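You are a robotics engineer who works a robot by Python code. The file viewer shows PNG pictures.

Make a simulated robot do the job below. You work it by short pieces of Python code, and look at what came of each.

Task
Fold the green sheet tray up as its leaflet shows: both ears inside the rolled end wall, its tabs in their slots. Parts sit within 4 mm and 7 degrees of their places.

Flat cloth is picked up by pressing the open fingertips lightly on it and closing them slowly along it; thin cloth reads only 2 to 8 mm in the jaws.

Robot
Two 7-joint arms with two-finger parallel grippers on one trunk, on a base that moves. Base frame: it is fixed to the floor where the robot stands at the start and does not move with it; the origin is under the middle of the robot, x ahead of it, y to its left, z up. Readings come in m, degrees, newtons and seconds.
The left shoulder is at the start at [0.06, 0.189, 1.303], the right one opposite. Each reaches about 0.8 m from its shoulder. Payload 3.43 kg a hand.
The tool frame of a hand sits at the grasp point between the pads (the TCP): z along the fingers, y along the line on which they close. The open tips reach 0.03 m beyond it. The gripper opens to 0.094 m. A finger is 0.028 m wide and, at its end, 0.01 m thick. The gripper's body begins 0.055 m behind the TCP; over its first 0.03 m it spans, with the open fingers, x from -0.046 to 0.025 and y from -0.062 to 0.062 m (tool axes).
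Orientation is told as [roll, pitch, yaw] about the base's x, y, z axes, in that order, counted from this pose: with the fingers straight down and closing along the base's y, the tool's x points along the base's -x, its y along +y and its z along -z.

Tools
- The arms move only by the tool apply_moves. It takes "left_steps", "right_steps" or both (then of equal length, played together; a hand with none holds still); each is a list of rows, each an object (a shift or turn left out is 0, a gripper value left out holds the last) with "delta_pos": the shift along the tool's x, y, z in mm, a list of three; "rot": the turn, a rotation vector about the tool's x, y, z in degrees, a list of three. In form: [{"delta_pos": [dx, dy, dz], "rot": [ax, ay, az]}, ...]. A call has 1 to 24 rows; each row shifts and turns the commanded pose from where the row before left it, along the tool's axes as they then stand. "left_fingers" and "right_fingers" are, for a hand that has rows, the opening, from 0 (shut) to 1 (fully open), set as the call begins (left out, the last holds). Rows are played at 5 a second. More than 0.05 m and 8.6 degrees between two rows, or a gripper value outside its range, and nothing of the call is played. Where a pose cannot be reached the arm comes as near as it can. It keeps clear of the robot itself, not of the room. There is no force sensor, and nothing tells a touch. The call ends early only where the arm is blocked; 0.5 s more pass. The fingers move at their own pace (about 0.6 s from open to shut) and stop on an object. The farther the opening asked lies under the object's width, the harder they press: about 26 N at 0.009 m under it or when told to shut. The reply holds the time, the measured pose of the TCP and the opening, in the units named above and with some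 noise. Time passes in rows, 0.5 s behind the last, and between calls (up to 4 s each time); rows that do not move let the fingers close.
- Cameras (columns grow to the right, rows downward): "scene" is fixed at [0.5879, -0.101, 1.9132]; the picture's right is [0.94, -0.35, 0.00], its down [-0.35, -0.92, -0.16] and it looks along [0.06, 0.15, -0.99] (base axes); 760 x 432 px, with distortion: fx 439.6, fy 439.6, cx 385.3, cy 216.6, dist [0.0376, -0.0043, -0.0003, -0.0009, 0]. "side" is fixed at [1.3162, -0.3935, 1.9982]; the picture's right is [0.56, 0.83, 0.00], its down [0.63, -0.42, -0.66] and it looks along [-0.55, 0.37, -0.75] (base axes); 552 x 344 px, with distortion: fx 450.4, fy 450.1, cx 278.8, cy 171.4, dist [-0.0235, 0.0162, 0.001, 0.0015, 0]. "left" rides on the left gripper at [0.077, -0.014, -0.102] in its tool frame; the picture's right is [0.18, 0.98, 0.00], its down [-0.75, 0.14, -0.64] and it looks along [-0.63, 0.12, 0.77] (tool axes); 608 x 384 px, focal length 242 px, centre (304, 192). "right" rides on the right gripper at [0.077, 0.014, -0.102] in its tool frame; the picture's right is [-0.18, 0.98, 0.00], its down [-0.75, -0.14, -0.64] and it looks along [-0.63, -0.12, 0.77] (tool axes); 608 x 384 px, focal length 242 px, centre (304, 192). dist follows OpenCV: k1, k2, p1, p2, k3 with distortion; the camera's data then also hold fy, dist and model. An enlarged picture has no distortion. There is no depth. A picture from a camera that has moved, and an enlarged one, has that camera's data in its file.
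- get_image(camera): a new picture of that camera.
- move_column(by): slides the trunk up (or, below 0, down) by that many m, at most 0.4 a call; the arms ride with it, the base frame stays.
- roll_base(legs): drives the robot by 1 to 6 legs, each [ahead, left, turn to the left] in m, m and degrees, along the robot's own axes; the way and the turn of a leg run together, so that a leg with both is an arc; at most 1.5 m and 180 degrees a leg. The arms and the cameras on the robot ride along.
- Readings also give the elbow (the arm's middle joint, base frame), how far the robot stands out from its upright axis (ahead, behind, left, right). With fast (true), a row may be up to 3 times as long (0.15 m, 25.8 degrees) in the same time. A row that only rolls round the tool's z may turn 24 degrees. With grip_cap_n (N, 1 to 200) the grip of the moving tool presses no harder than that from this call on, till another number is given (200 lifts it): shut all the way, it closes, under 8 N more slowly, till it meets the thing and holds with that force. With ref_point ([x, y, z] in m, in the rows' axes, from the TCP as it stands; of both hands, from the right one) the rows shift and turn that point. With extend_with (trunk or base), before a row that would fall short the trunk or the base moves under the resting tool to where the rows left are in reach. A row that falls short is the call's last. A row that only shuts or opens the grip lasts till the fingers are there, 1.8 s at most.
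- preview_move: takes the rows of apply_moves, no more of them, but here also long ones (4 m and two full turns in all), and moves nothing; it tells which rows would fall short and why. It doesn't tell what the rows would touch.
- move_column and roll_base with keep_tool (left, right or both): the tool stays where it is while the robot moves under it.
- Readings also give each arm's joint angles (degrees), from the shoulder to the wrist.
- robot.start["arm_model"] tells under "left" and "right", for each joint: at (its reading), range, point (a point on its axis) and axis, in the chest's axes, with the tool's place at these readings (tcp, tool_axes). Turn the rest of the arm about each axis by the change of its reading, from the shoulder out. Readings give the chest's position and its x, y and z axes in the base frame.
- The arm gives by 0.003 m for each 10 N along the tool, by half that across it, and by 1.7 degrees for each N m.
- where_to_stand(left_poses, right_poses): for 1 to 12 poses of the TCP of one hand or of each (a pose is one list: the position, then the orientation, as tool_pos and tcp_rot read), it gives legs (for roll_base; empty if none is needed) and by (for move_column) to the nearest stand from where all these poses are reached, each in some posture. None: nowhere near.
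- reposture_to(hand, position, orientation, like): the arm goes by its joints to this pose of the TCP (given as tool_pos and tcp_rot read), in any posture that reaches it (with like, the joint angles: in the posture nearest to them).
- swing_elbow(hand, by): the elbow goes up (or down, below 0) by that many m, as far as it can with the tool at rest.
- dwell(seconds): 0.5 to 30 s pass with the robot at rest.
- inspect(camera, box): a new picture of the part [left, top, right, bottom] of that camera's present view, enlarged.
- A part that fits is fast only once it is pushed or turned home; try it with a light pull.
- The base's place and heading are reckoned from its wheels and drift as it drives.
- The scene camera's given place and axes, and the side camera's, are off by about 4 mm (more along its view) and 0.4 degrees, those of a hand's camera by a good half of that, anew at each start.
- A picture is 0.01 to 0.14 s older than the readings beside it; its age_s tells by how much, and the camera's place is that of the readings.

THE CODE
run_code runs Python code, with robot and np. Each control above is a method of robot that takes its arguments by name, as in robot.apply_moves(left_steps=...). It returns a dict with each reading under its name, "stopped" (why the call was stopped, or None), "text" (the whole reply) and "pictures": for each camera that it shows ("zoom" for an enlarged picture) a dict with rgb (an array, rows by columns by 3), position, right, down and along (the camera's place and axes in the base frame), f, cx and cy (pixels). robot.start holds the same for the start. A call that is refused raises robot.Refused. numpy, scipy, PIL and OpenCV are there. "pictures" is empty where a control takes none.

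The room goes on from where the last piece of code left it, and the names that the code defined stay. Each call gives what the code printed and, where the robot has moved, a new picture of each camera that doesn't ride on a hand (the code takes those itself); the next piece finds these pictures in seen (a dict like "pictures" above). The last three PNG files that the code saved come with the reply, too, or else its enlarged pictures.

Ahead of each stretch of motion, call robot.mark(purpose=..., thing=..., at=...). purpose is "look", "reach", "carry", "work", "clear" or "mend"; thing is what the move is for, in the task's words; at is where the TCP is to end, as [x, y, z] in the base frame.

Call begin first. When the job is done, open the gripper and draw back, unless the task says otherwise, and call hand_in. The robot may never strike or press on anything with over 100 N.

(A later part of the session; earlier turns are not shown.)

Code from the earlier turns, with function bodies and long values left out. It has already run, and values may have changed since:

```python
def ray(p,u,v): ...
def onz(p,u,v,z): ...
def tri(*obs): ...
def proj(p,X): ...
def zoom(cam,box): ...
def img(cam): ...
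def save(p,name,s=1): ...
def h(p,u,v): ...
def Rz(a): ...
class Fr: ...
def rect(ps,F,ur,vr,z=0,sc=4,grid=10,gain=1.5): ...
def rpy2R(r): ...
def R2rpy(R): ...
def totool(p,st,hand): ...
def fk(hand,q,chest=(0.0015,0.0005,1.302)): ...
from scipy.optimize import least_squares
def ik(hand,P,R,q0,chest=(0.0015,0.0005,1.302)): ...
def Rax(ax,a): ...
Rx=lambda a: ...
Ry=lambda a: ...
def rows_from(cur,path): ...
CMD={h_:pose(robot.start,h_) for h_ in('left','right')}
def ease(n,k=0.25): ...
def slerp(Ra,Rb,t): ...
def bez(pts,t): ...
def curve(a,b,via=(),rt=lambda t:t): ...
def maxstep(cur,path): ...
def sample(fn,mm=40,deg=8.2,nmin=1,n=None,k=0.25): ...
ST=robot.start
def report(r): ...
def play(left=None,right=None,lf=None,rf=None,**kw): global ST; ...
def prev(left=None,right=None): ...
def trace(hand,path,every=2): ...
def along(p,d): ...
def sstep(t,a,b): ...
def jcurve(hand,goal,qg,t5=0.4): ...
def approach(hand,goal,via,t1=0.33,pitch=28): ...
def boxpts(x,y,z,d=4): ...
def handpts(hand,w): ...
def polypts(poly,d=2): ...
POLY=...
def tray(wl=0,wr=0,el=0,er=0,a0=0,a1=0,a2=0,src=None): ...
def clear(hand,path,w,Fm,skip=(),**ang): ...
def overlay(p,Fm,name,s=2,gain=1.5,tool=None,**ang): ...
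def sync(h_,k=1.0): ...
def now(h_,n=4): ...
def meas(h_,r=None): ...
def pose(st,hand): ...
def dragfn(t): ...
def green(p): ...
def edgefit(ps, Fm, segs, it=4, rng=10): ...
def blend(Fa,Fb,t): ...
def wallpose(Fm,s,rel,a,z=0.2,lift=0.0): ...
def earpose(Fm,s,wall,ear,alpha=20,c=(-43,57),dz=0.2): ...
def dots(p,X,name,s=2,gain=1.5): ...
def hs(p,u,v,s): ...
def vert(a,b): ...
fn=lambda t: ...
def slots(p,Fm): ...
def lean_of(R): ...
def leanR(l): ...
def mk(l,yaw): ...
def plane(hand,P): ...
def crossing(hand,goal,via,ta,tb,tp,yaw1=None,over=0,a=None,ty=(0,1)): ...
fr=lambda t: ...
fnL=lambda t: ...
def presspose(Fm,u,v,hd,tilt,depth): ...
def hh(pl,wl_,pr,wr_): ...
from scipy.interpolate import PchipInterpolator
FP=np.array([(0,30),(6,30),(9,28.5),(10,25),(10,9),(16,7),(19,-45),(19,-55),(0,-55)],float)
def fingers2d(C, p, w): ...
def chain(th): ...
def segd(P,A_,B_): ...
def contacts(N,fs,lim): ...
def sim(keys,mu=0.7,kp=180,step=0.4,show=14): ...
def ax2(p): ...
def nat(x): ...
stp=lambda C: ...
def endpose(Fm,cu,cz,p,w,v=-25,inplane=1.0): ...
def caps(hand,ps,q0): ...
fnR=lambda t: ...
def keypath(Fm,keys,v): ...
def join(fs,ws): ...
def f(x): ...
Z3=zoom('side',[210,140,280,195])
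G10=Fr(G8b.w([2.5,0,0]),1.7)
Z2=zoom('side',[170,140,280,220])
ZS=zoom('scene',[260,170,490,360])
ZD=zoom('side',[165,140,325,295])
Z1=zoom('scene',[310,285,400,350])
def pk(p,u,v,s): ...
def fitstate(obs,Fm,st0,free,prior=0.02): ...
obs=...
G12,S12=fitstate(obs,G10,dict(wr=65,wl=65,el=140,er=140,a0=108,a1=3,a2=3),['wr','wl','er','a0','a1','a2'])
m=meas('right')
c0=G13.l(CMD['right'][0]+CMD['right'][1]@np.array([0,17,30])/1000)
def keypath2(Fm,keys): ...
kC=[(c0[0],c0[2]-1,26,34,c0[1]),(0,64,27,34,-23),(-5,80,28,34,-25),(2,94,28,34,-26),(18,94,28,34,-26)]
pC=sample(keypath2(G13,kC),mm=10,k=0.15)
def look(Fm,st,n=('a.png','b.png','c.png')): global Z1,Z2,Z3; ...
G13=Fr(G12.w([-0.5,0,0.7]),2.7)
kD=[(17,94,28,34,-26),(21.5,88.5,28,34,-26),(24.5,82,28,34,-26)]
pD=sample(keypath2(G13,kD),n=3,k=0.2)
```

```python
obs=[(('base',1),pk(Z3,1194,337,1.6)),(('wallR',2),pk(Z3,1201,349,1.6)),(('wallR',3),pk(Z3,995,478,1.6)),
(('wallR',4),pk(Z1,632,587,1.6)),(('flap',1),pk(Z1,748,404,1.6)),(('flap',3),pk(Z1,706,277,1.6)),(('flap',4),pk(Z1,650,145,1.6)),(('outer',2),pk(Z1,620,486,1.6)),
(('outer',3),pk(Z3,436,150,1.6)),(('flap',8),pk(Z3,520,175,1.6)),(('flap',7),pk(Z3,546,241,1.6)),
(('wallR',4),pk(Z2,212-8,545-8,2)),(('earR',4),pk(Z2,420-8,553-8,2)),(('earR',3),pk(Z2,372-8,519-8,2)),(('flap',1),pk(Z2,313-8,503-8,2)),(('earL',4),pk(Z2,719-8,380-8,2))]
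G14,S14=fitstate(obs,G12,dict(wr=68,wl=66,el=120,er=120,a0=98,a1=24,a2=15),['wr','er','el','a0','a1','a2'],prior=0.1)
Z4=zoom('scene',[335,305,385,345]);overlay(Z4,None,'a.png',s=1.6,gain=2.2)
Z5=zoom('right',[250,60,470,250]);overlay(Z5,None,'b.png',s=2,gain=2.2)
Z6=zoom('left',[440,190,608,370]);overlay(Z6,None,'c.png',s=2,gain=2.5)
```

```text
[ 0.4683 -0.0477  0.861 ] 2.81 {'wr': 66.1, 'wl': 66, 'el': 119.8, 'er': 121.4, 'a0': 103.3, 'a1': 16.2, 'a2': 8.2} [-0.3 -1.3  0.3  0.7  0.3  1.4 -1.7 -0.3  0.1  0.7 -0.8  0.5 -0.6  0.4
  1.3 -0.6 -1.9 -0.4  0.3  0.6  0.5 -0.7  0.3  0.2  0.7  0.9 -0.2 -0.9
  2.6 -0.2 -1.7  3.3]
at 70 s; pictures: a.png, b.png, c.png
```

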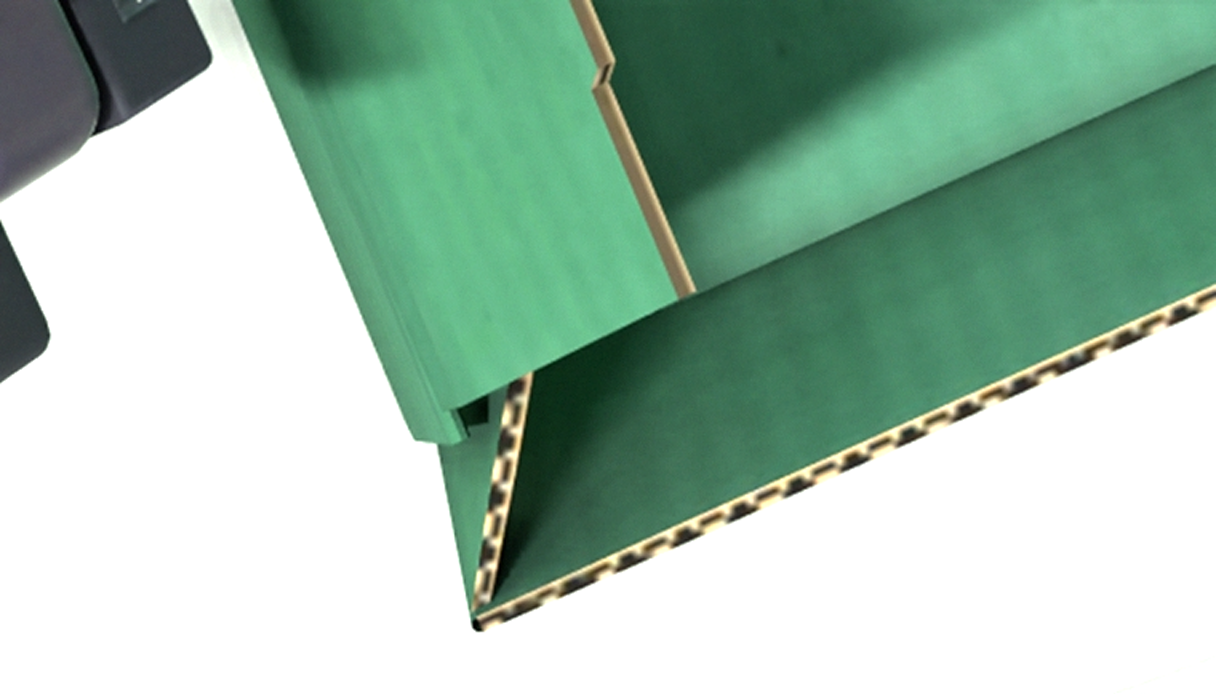

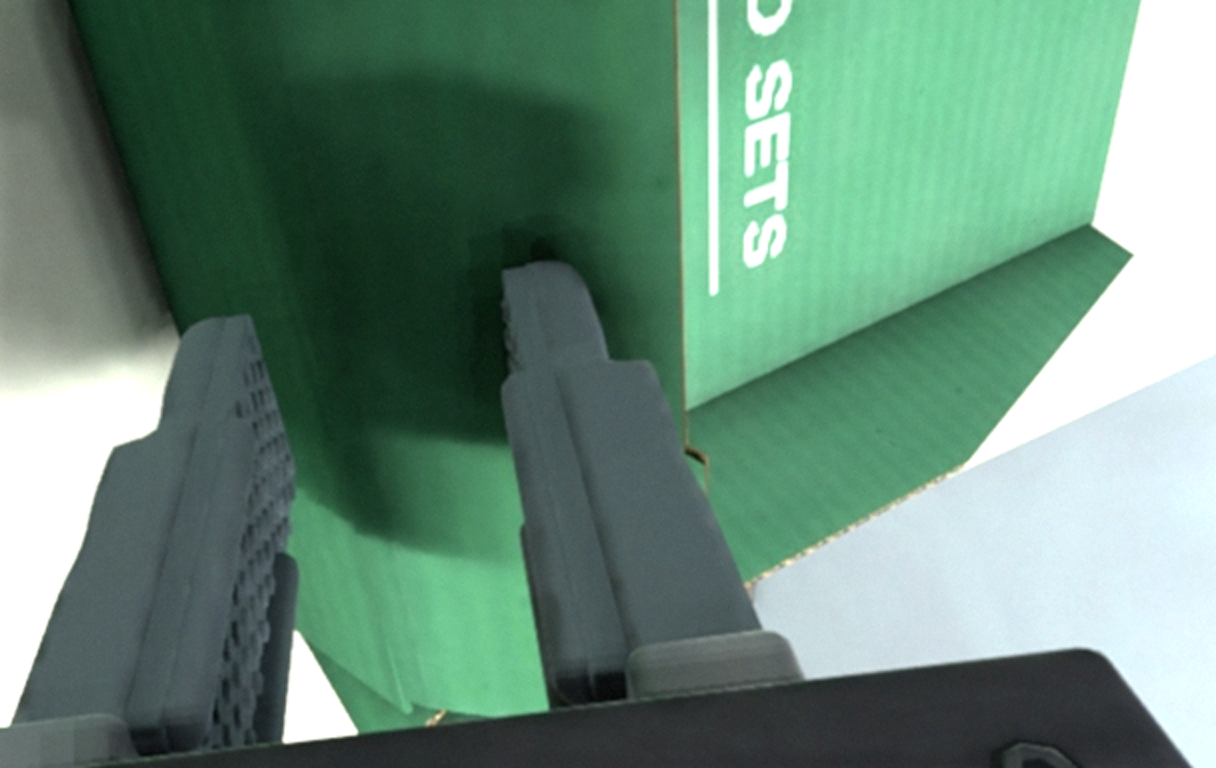

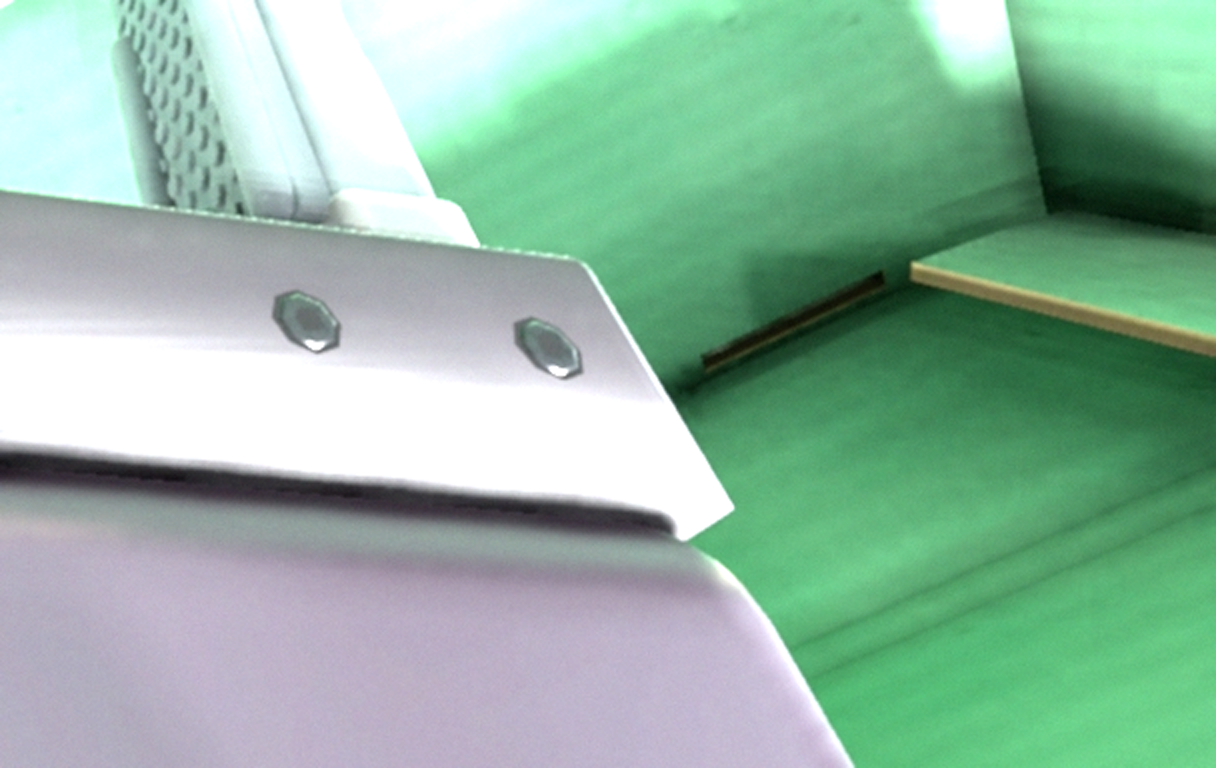

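```python
G14=Fr([0.4693,-0.0470,0.8617],2.8)
c0=G14.l(CMD['right'][0]+CMD['right'][1]@np.array([0,23,30])/1000);print(c0)
kE=[(c0[0],c0[2]-1,28,46,c0[1]),(31.5,75,27,46,-26),(33,66.5,26,46,-26)]
pE=sample(keypath2(G14,kE),n=4,k=0.2)
robot.mark(purpose='work',thing='inner flap of the end wall',at=[float(x) for x in pE[-1][0]])
r=play(right=pE,rf=46)
look(G14,dict(wr=72,wl=72,el=110,er=110,a0=90,a1=45,a2=28))
```

```text
[ 29.6175 -26.7361  86.126 ]
left [0.6306 0.0096 0.8971] [-0.2, 20.5, 143.7] err mm [ 2.8 -0.4  6.9] deg [-0.3 -0.6  0.1] w 0.062 q [-15.0, 92.2, 1.1, 41.9, 16.5, 26.3, 145.1]
right [ 0.4718 -0.0745  0.9501] [27.2, 5.2, -84.6] err mm [2.4 1.5 3.9] deg [ 0.2 -1.1  0.1] w 0.0468 q [-15.7, 31.2, 66.5, 68.7, 0.9, -14.1, 100.6]
t 71.0 chest [0.0006, -0.0003, 1.3058] stopped None
tip [ 35.6322 -24.5601  72.4913]
at 71 s; pictures: scene, side, a.png, b.png, c.png
```

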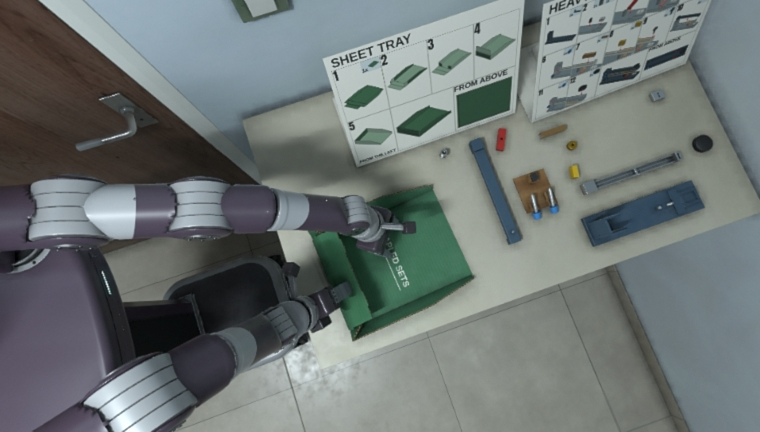

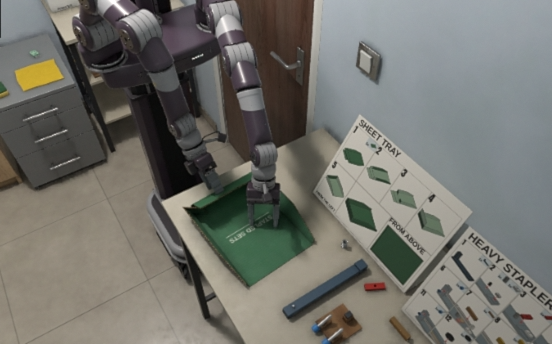

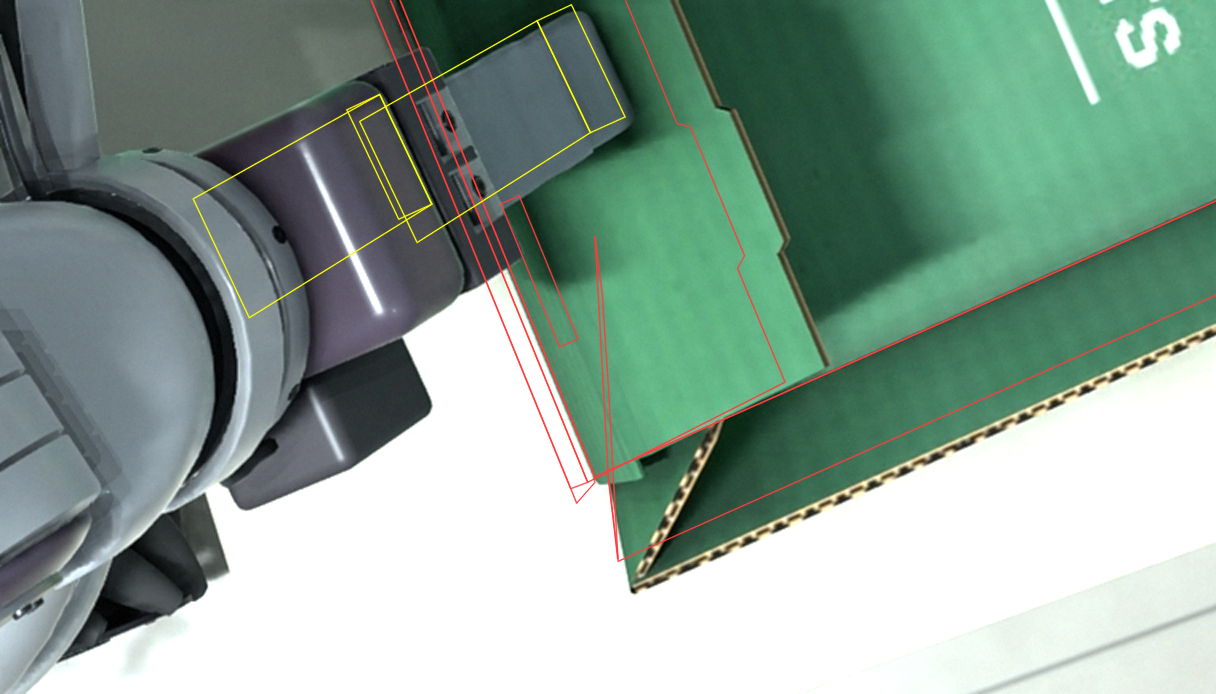

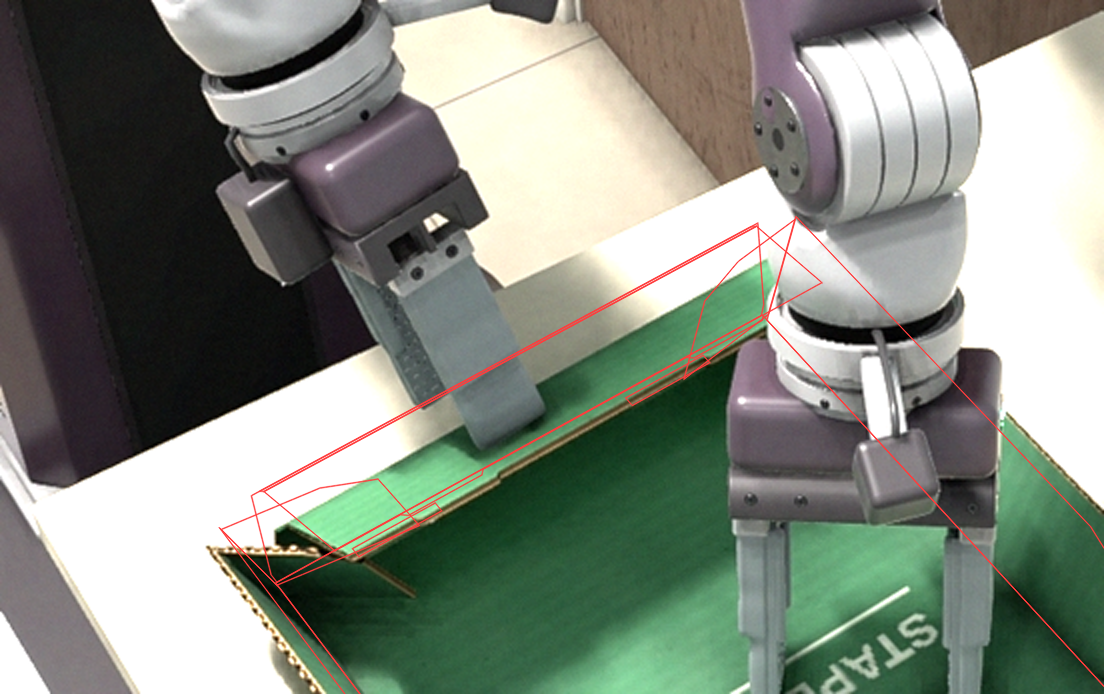

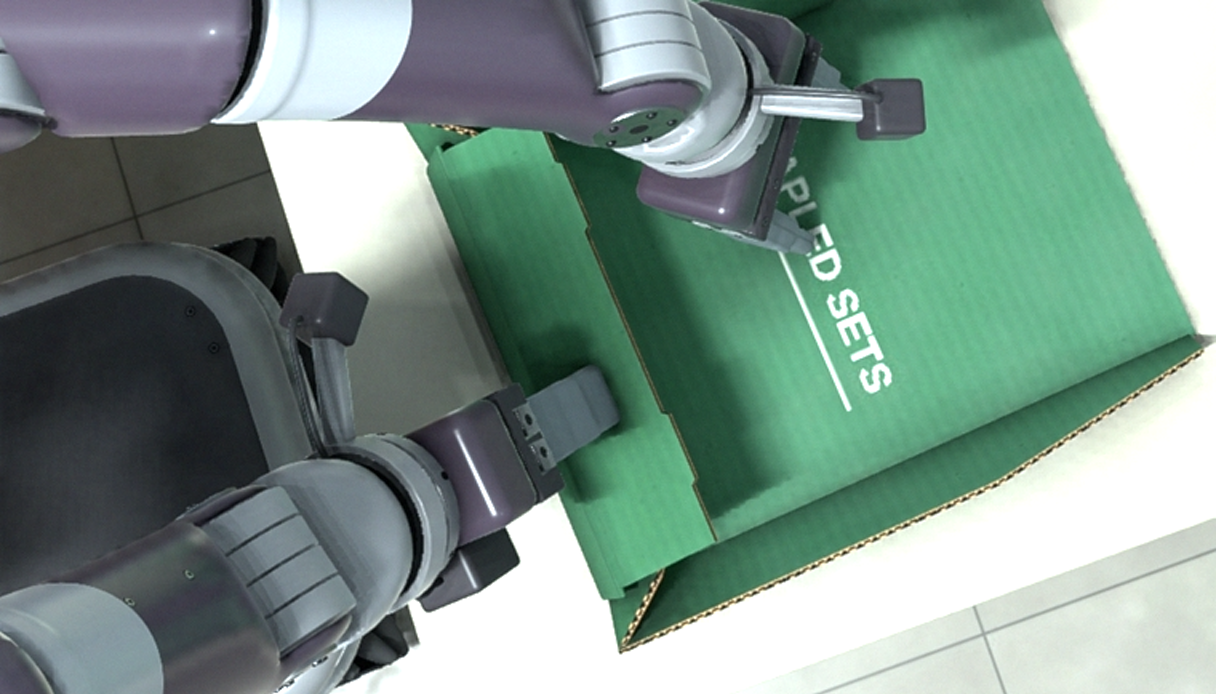

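```python
kF=[(33,66.5,26,46,-26),(24,81,27,46,-26),(8,92.5,28,46,-26),(-14,98,28,46,-26)]
pF=sample(keypath2(G14,kF),n=7,k=0.2)
robot.mark(purpose='mend',thing='end wall and ears of the green sheet tray',at=[float(x) for x in pF[-1][0]])
r=play(right=pF)
look(G14,dict(wr=70,wl=70,el=85,er=85,a0=76,a1=17,a2=11))
```

```text
left [0.6303 0.0096 0.897 ] [-0.2, 20.5, 143.7] err mm [ 2.5 -0.5  6.8] deg [-0.3 -0.5  0. ] w 0.062 q [-15.0, 92.2, 1.1, 41.9, 16.5, 26.4, 145.1]
right [ 0.4218 -0.0786  0.9778] [28.1, 5.9, -84.1] err mm [-0.1  0.3  1.2] deg [-0.1 -0.1 -0. ] w 0.0464 q [-17.2, 18.2, 72.4, 81.5, 0.8, -20.9, 101.9]
t 72.9 chest [0.0007, -0.0004, 1.3058] stopped None
tip [-14.517  -25.7583 100.7519]
at 73 s; pictures: scene, side, a.png, b.png, c.png
```

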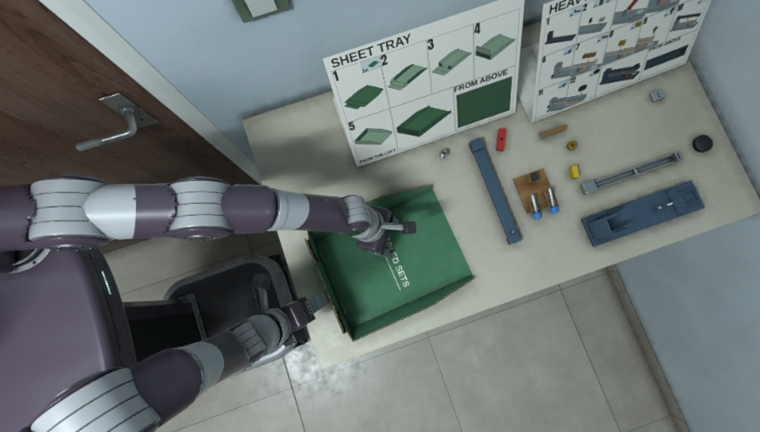

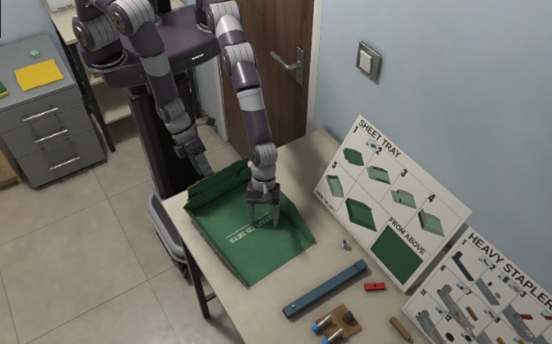

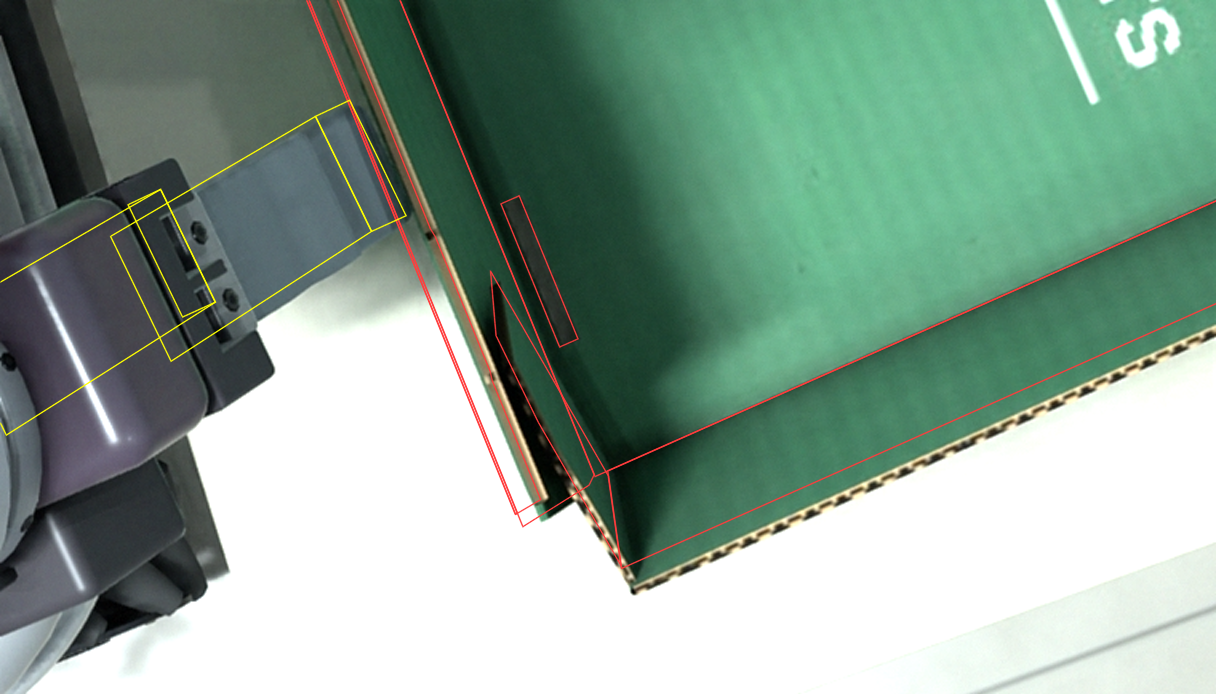

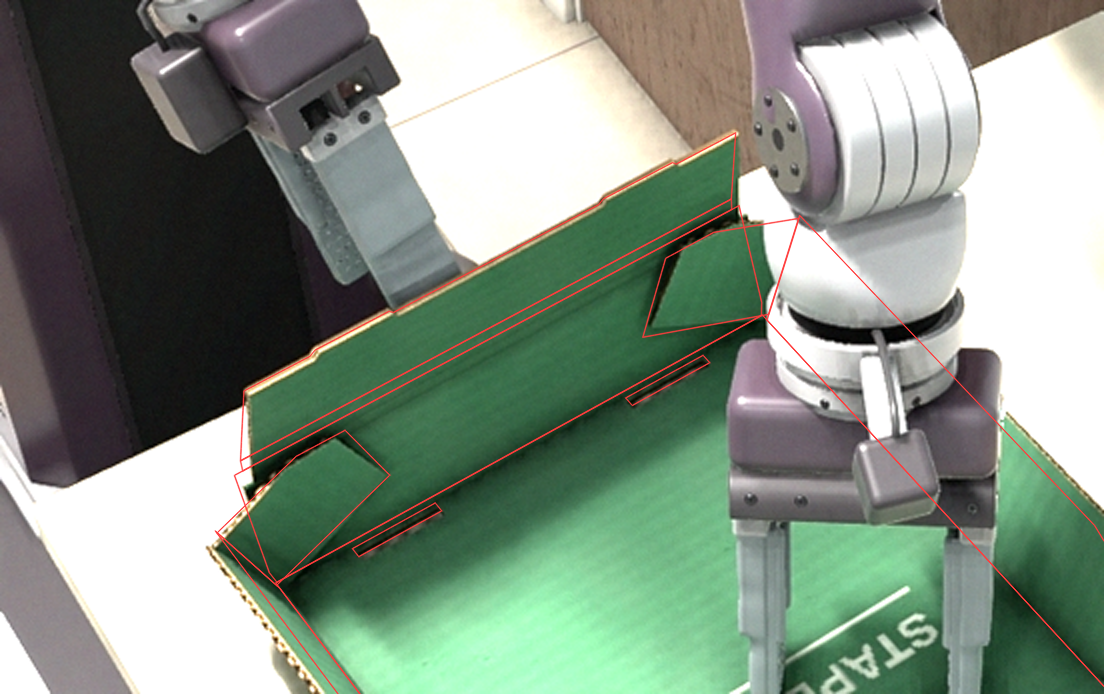

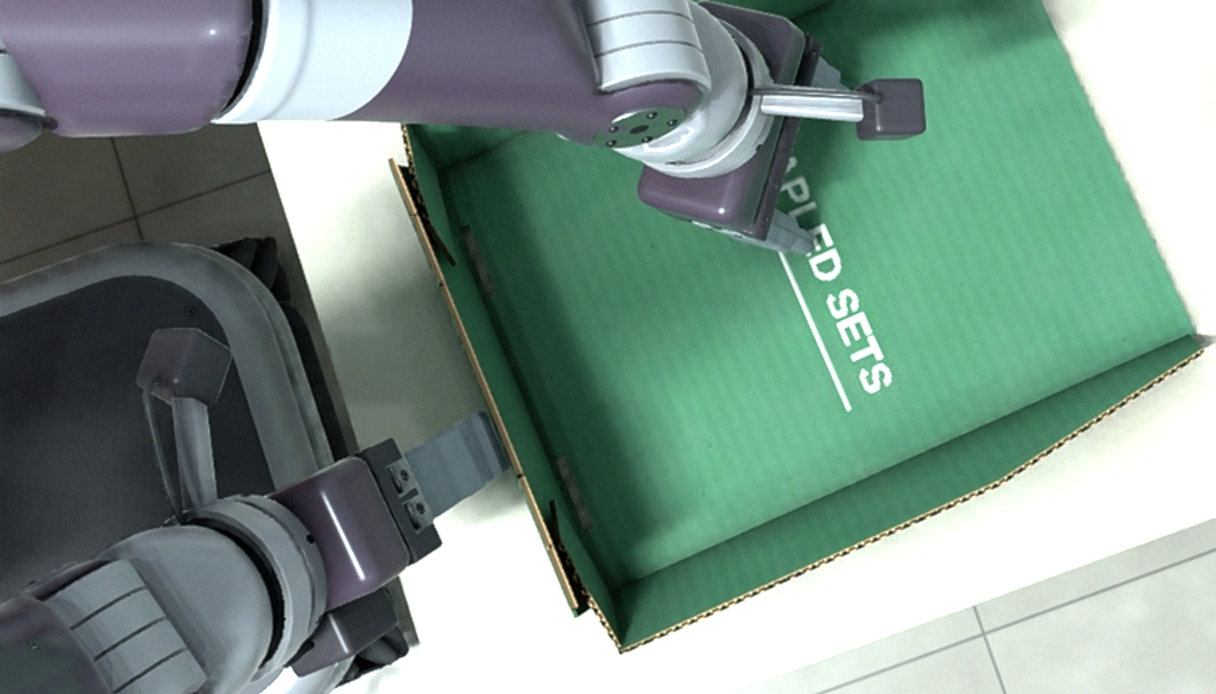

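```python
import inspect as _i
print(CMD)
print(meas('right'), meas('left'))
```

```text
{'left': (array([0.6278, 0.01  , 0.8902]), array([[ 0.7573, -0.592 ,  0.2756],
       [-0.5563, -0.8059, -0.2025],
       [ 0.342 , -0.    , -0.9397]])), 'right': (array([ 0.4218, -0.0789,  0.9766]), array([[-0.1032,  0.8819,  0.46  ],
       [ 0.9893,  0.0431,  0.1393],
       [ 0.103 ,  0.4695, -0.8769]]))}
(array([ 0.4218, -0.0786,  0.9778]), array([[-0.103 ,  0.8811,  0.4616],
       [ 0.9895,  0.0435,  0.1378],
       [ 0.1014,  0.4709, -0.8763]])) (array([0.6303, 0.0096, 0.897 ]), array([[ 0.7544, -0.5915,  0.2847],
       [-0.5541, -0.8063, -0.2069],
       [ 0.3519, -0.0016, -0.936 ]]))
at 73 s; pictures: none, as the robot has not moved
```

```python
st=dict(wr=66,wl=66,el=85,er=85,a0=80,a1=11,a2=11)
look(G14,st)
```

```text
tip [-14.517  -25.7583 100.7519]
at 73 s; pictures: a.png, b.png, c.png
```

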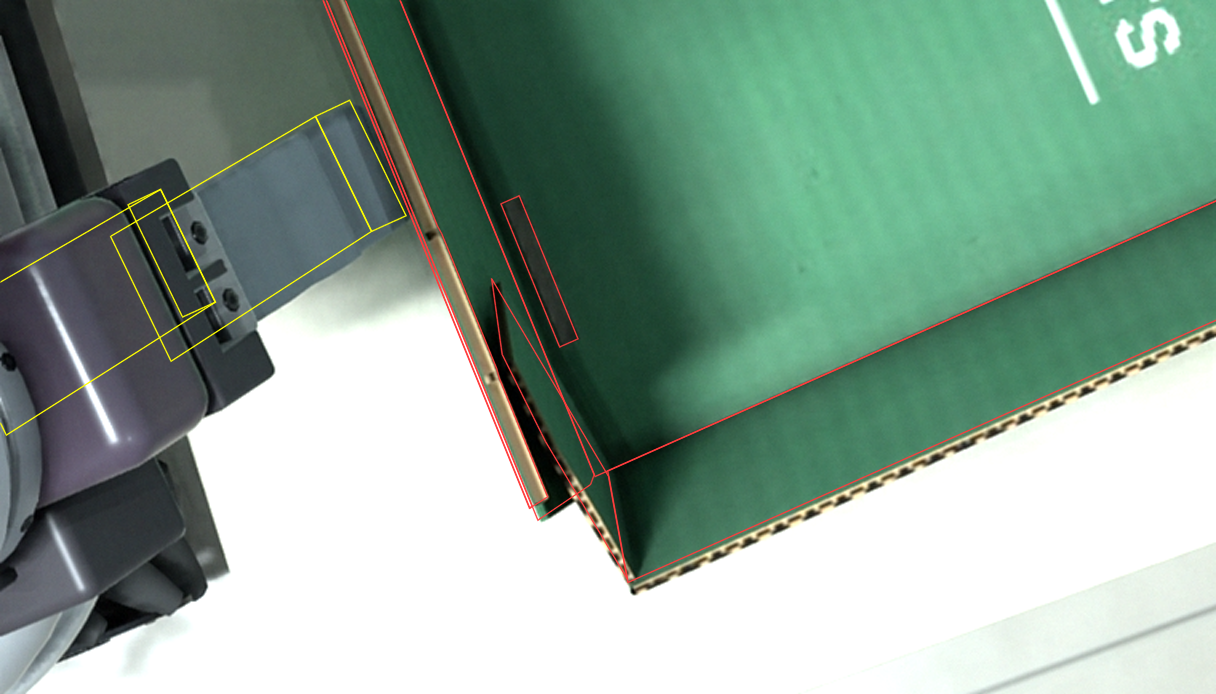

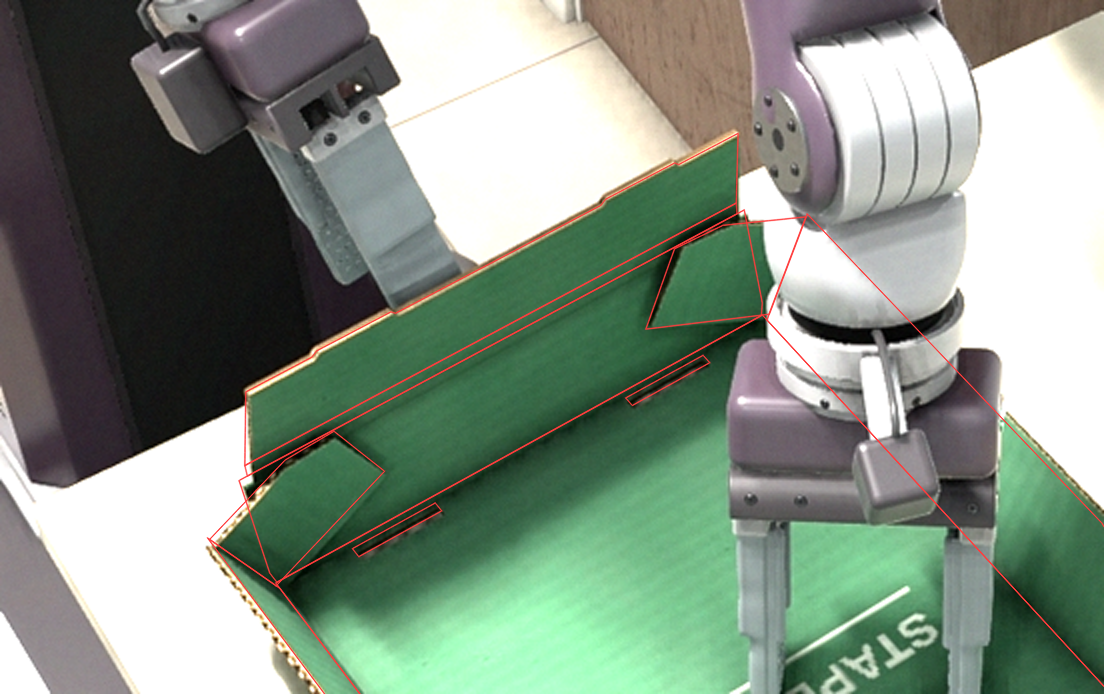

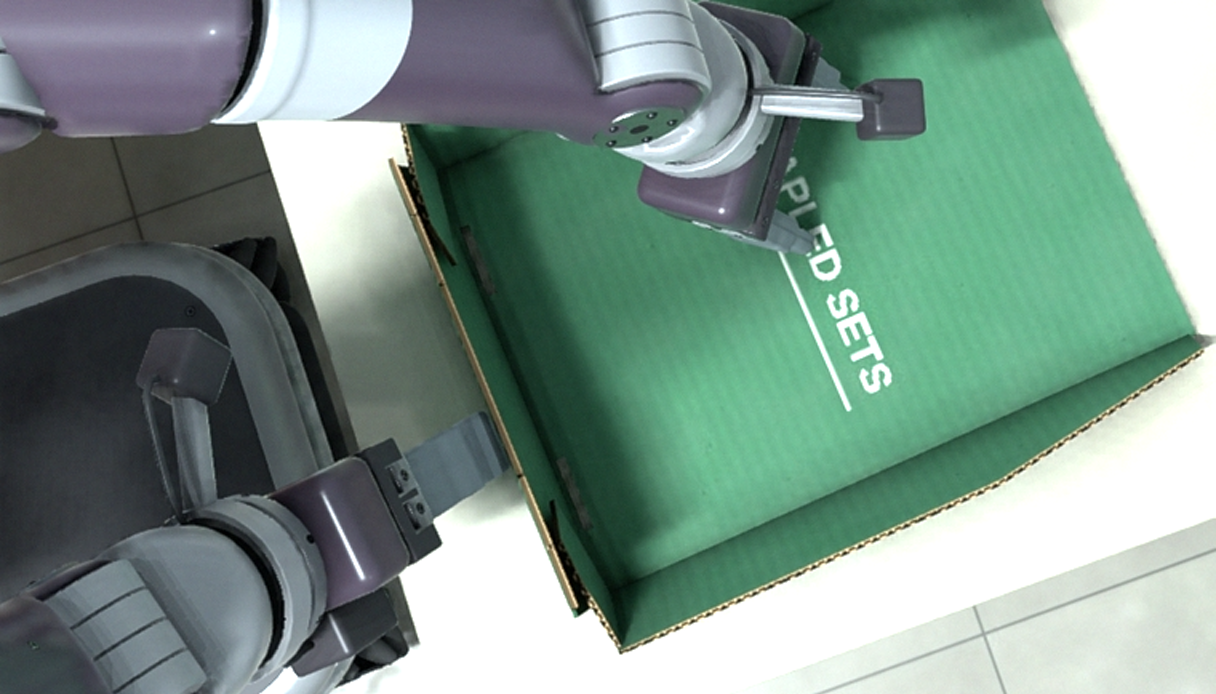

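```python
keys=[(-14,98,28,46,-26),(-5,93,28,46,-26),(3.5,85.5,28,46,-26)]
fn=keypath2(G14,keys);path=sample(fn,n=7)
robot.mark(purpose='work',thing='end wall flap',at=list(map(float,path[-1][0])))
play(right=path)
st=dict(wr=66,wl=66,el=85,er=85,a0=83,a1=21,a2=21)
look(G14,st)
```

```text
left [0.6305 0.0096 0.8971] [-0.2, 20.5, 143.7] err mm [ 2.7 -0.4  6.9] deg [-0.3 -0.6  0.1] w 0.062 q [-15.0, 92.2, 1.1, 41.9, 16.5, 26.3, 145.1]
right [ 0.4374 -0.0779  0.964 ] [28.2, 5.9, -84.0] err mm [-2.  -0.1 -0.1] deg [0.1 0.  0.1] w 0.0465 q [-16.4, 23.3, 71.0, 76.7, -0.3, -19.7, 102.2]
t 74.7 chest [0.0005, -0.0003, 1.3058] stopped None
tip [  1.1116 -25.8753  86.865 ]
at 75 s; pictures: scene, side, a.png, b.png, c.png
```

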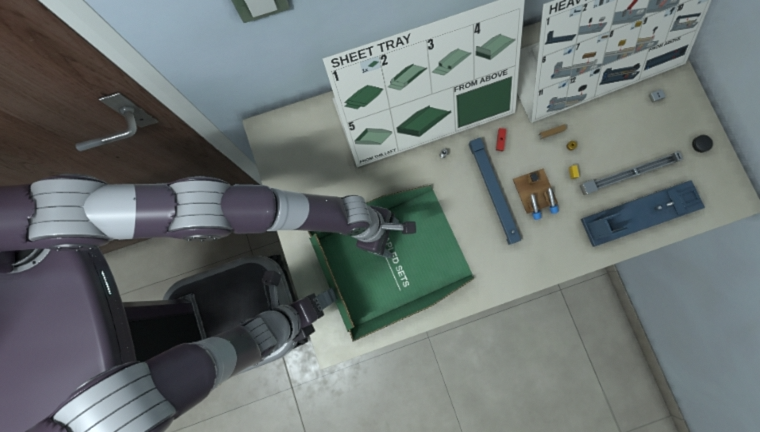

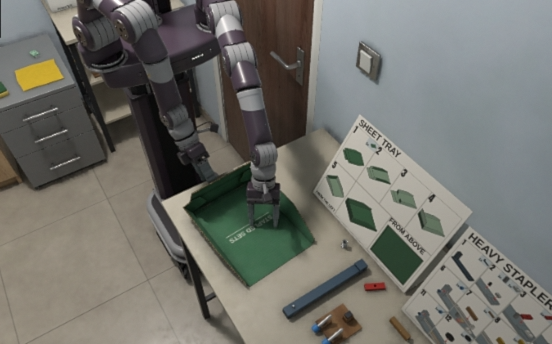

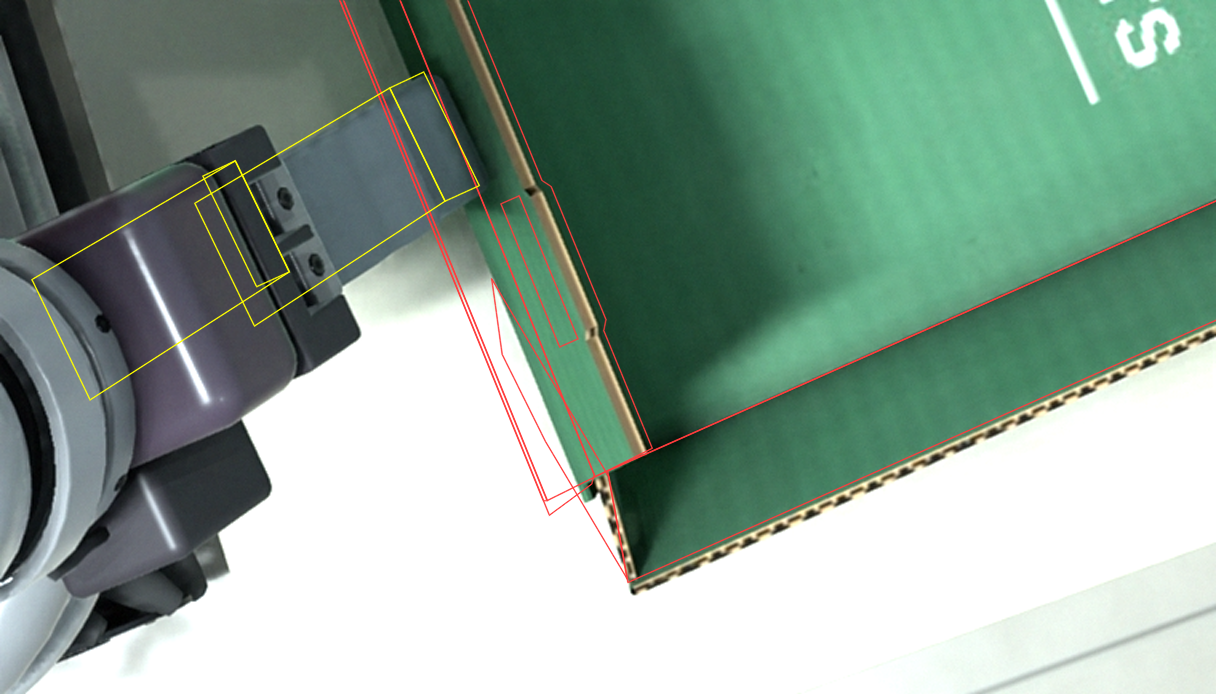

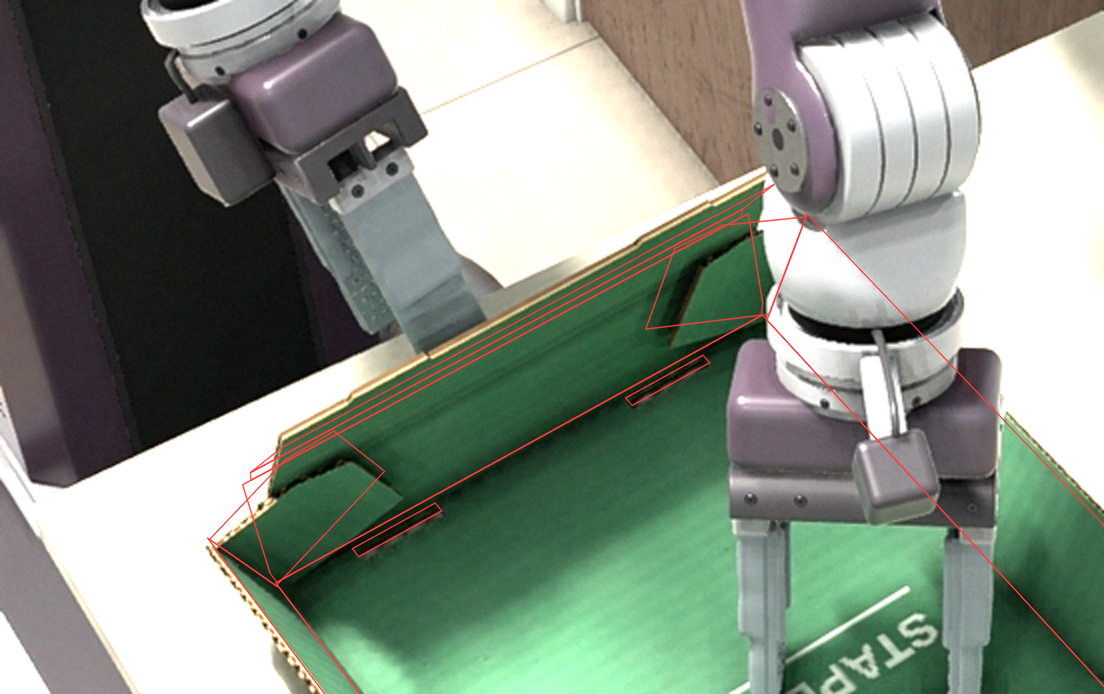

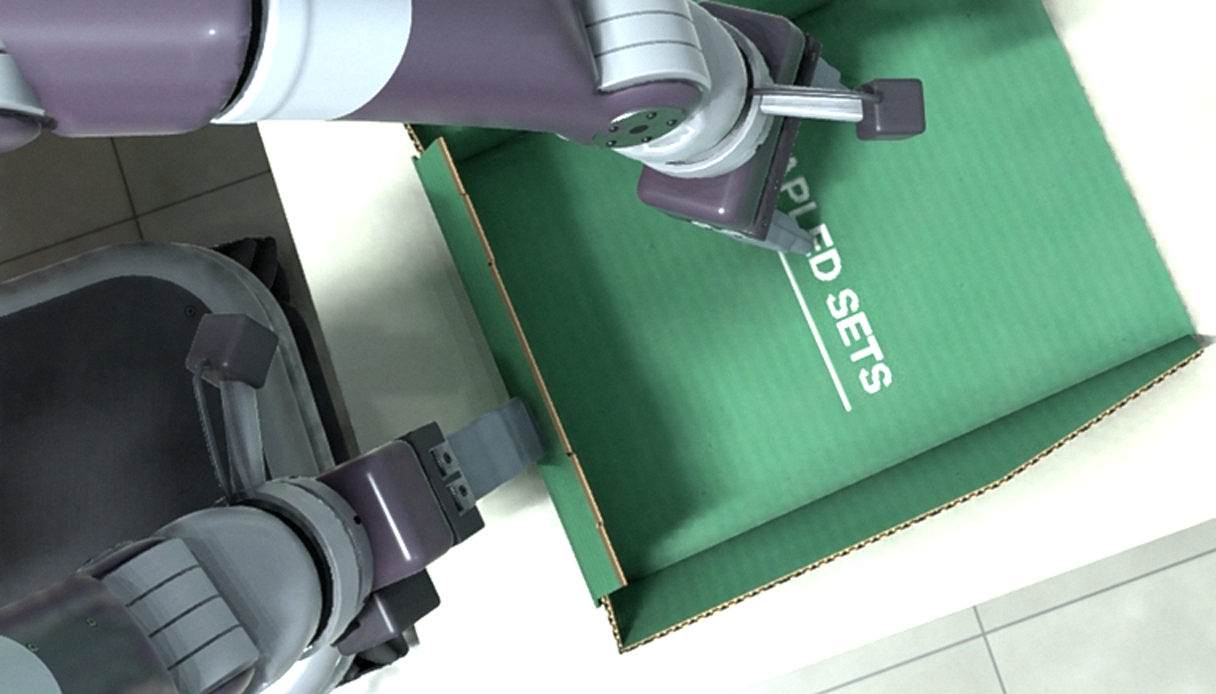

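```python
print({k:v for k,v in POLY.items() if k in('outer','strip','flap','ear')}); print(FP)
st=dict(wr=66,wl=66,el=100,er=100,a0=93,a1=10.5,a2=10.5)
overlay(Z1,G14,'a.png',s=1.6,gain=2.0,tool=['right'],**st);overlay(Z2,G14,'b.png',s=2,gain=2.5,**st)
R1=img('right');overlay(R1,G14,'c.png',s=2,gain=2.0,tool=['right'],**st)
```

```text
{'ear': [(0, 3), (0, 53), (40, 53), (59.5, 43.5), (59.5, 3)], 'outer': [(0, -112), (6, -113.5), (55.5, -113.5), (55.5, 113.5), (6, 113.5), (0, 112)], 'strip': [(0, -110), (6.5, -110), (6.5, 110), (0, 110)], 'flap': [(0, -110), (53, -106.7), (53, -79.5), (55.7, -77.5), (55.7, -46.5), (53, -44.5), (53, 44.5), (55.7, 46.5), (55.7, 77.5), (53, 79.5), (53, 106.7), (0, 110)]}
[[  0.   30. ]
 [  6.   30. ]
 [  9.   28.5]
 [ 10.   25. ]
 [ 10.    9. ]
 [ 16.    7. ]
 [ 19.  -45. ]
 [ 19.  -55. ]
 [  0.  -55. ]]
at 75 s; pictures: a.png, b.png, c.png
```

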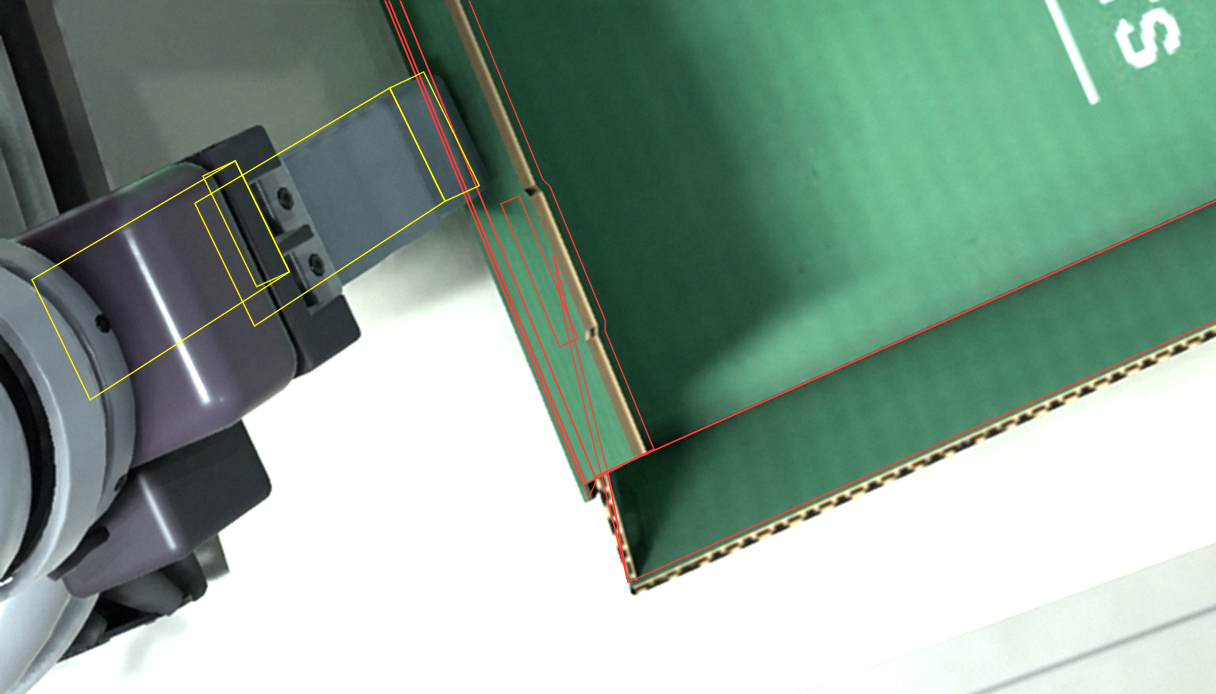

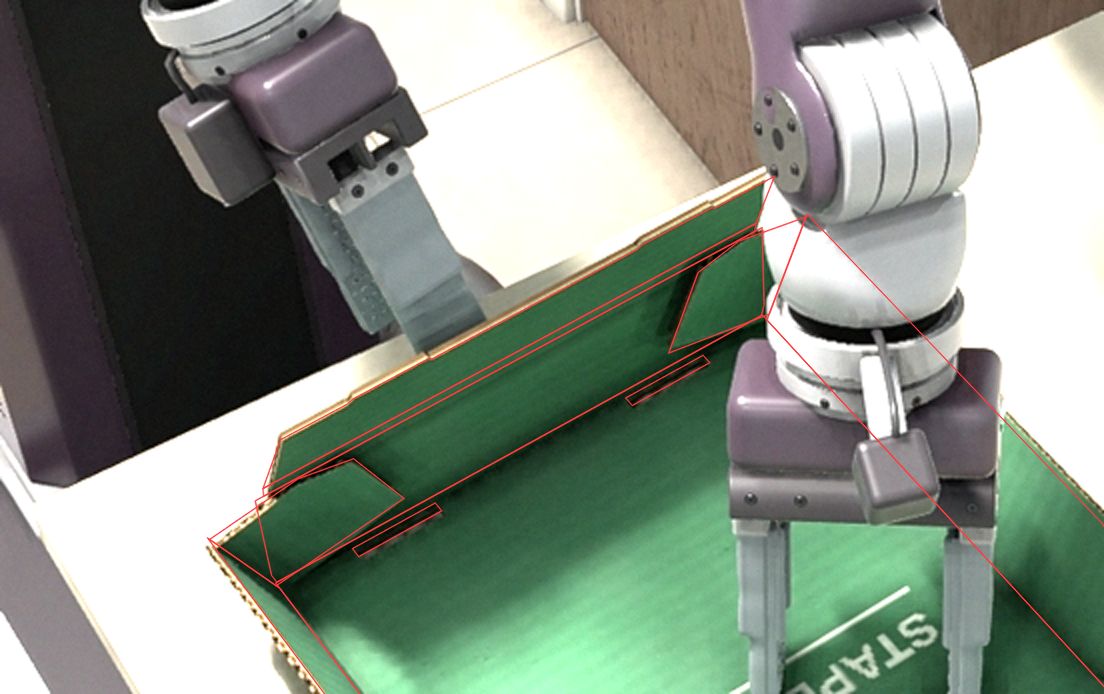

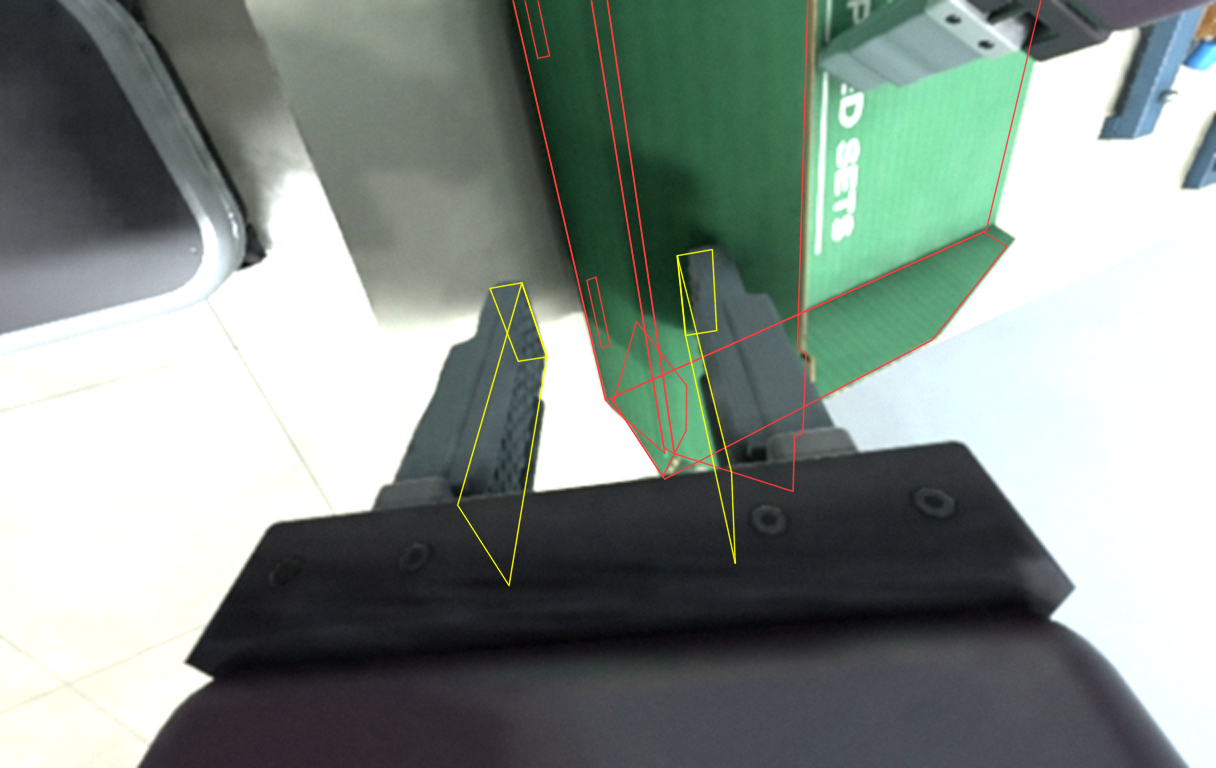

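```python
m=meas('right');w=ST['right_gripper_width']*500
for x in(-14,0,14):
    print(x,[np.round(G14.l(m[0]+m[1]@np.array([x,w+y,z])/1000),1) for y,z in((0,30),(10,30),(10,9),(16,7))])
Za=zoom('right',[320,105,420,195]);save(np.clip(Za['rgb']*2.6,0,255).astype(np.uint8),'a.png')
Zb=zoom('right',[215,125,305,215]);save(np.clip(Zb['rgb']*2.6,0,255).astype(np.uint8),'b.png')
Zc=zoom('left',[0,0,608,384]);overlay(Zc,G14,'c.png',s=1.6,gain=2.0,tool=['right'],**st)
print(Za['rgb'].shape)
```

```text
-14 [array([  1.9, -39.8,  85.5]), array([ 10.7, -39.8,  90.2]), array([  0.9, -42.2, 108.6]), array([  5.3, -42.4, 113.1])]
0 [array([  1.1, -25.9,  86.9]), array([  9.9, -25.9,  91.6]), array([  0.1, -28.3, 110. ]), array([  4.5, -28.5, 114.6])]
14 [array([  0.3, -12. ,  88.3]), array([  9.2, -12. ,  93. ]), array([ -0.6, -14.4, 111.4]), array([  3.7, -14.6, 116. ])]
(384, 608, 3)
at 75 s; pictures: a.png, b.png, c.png
```

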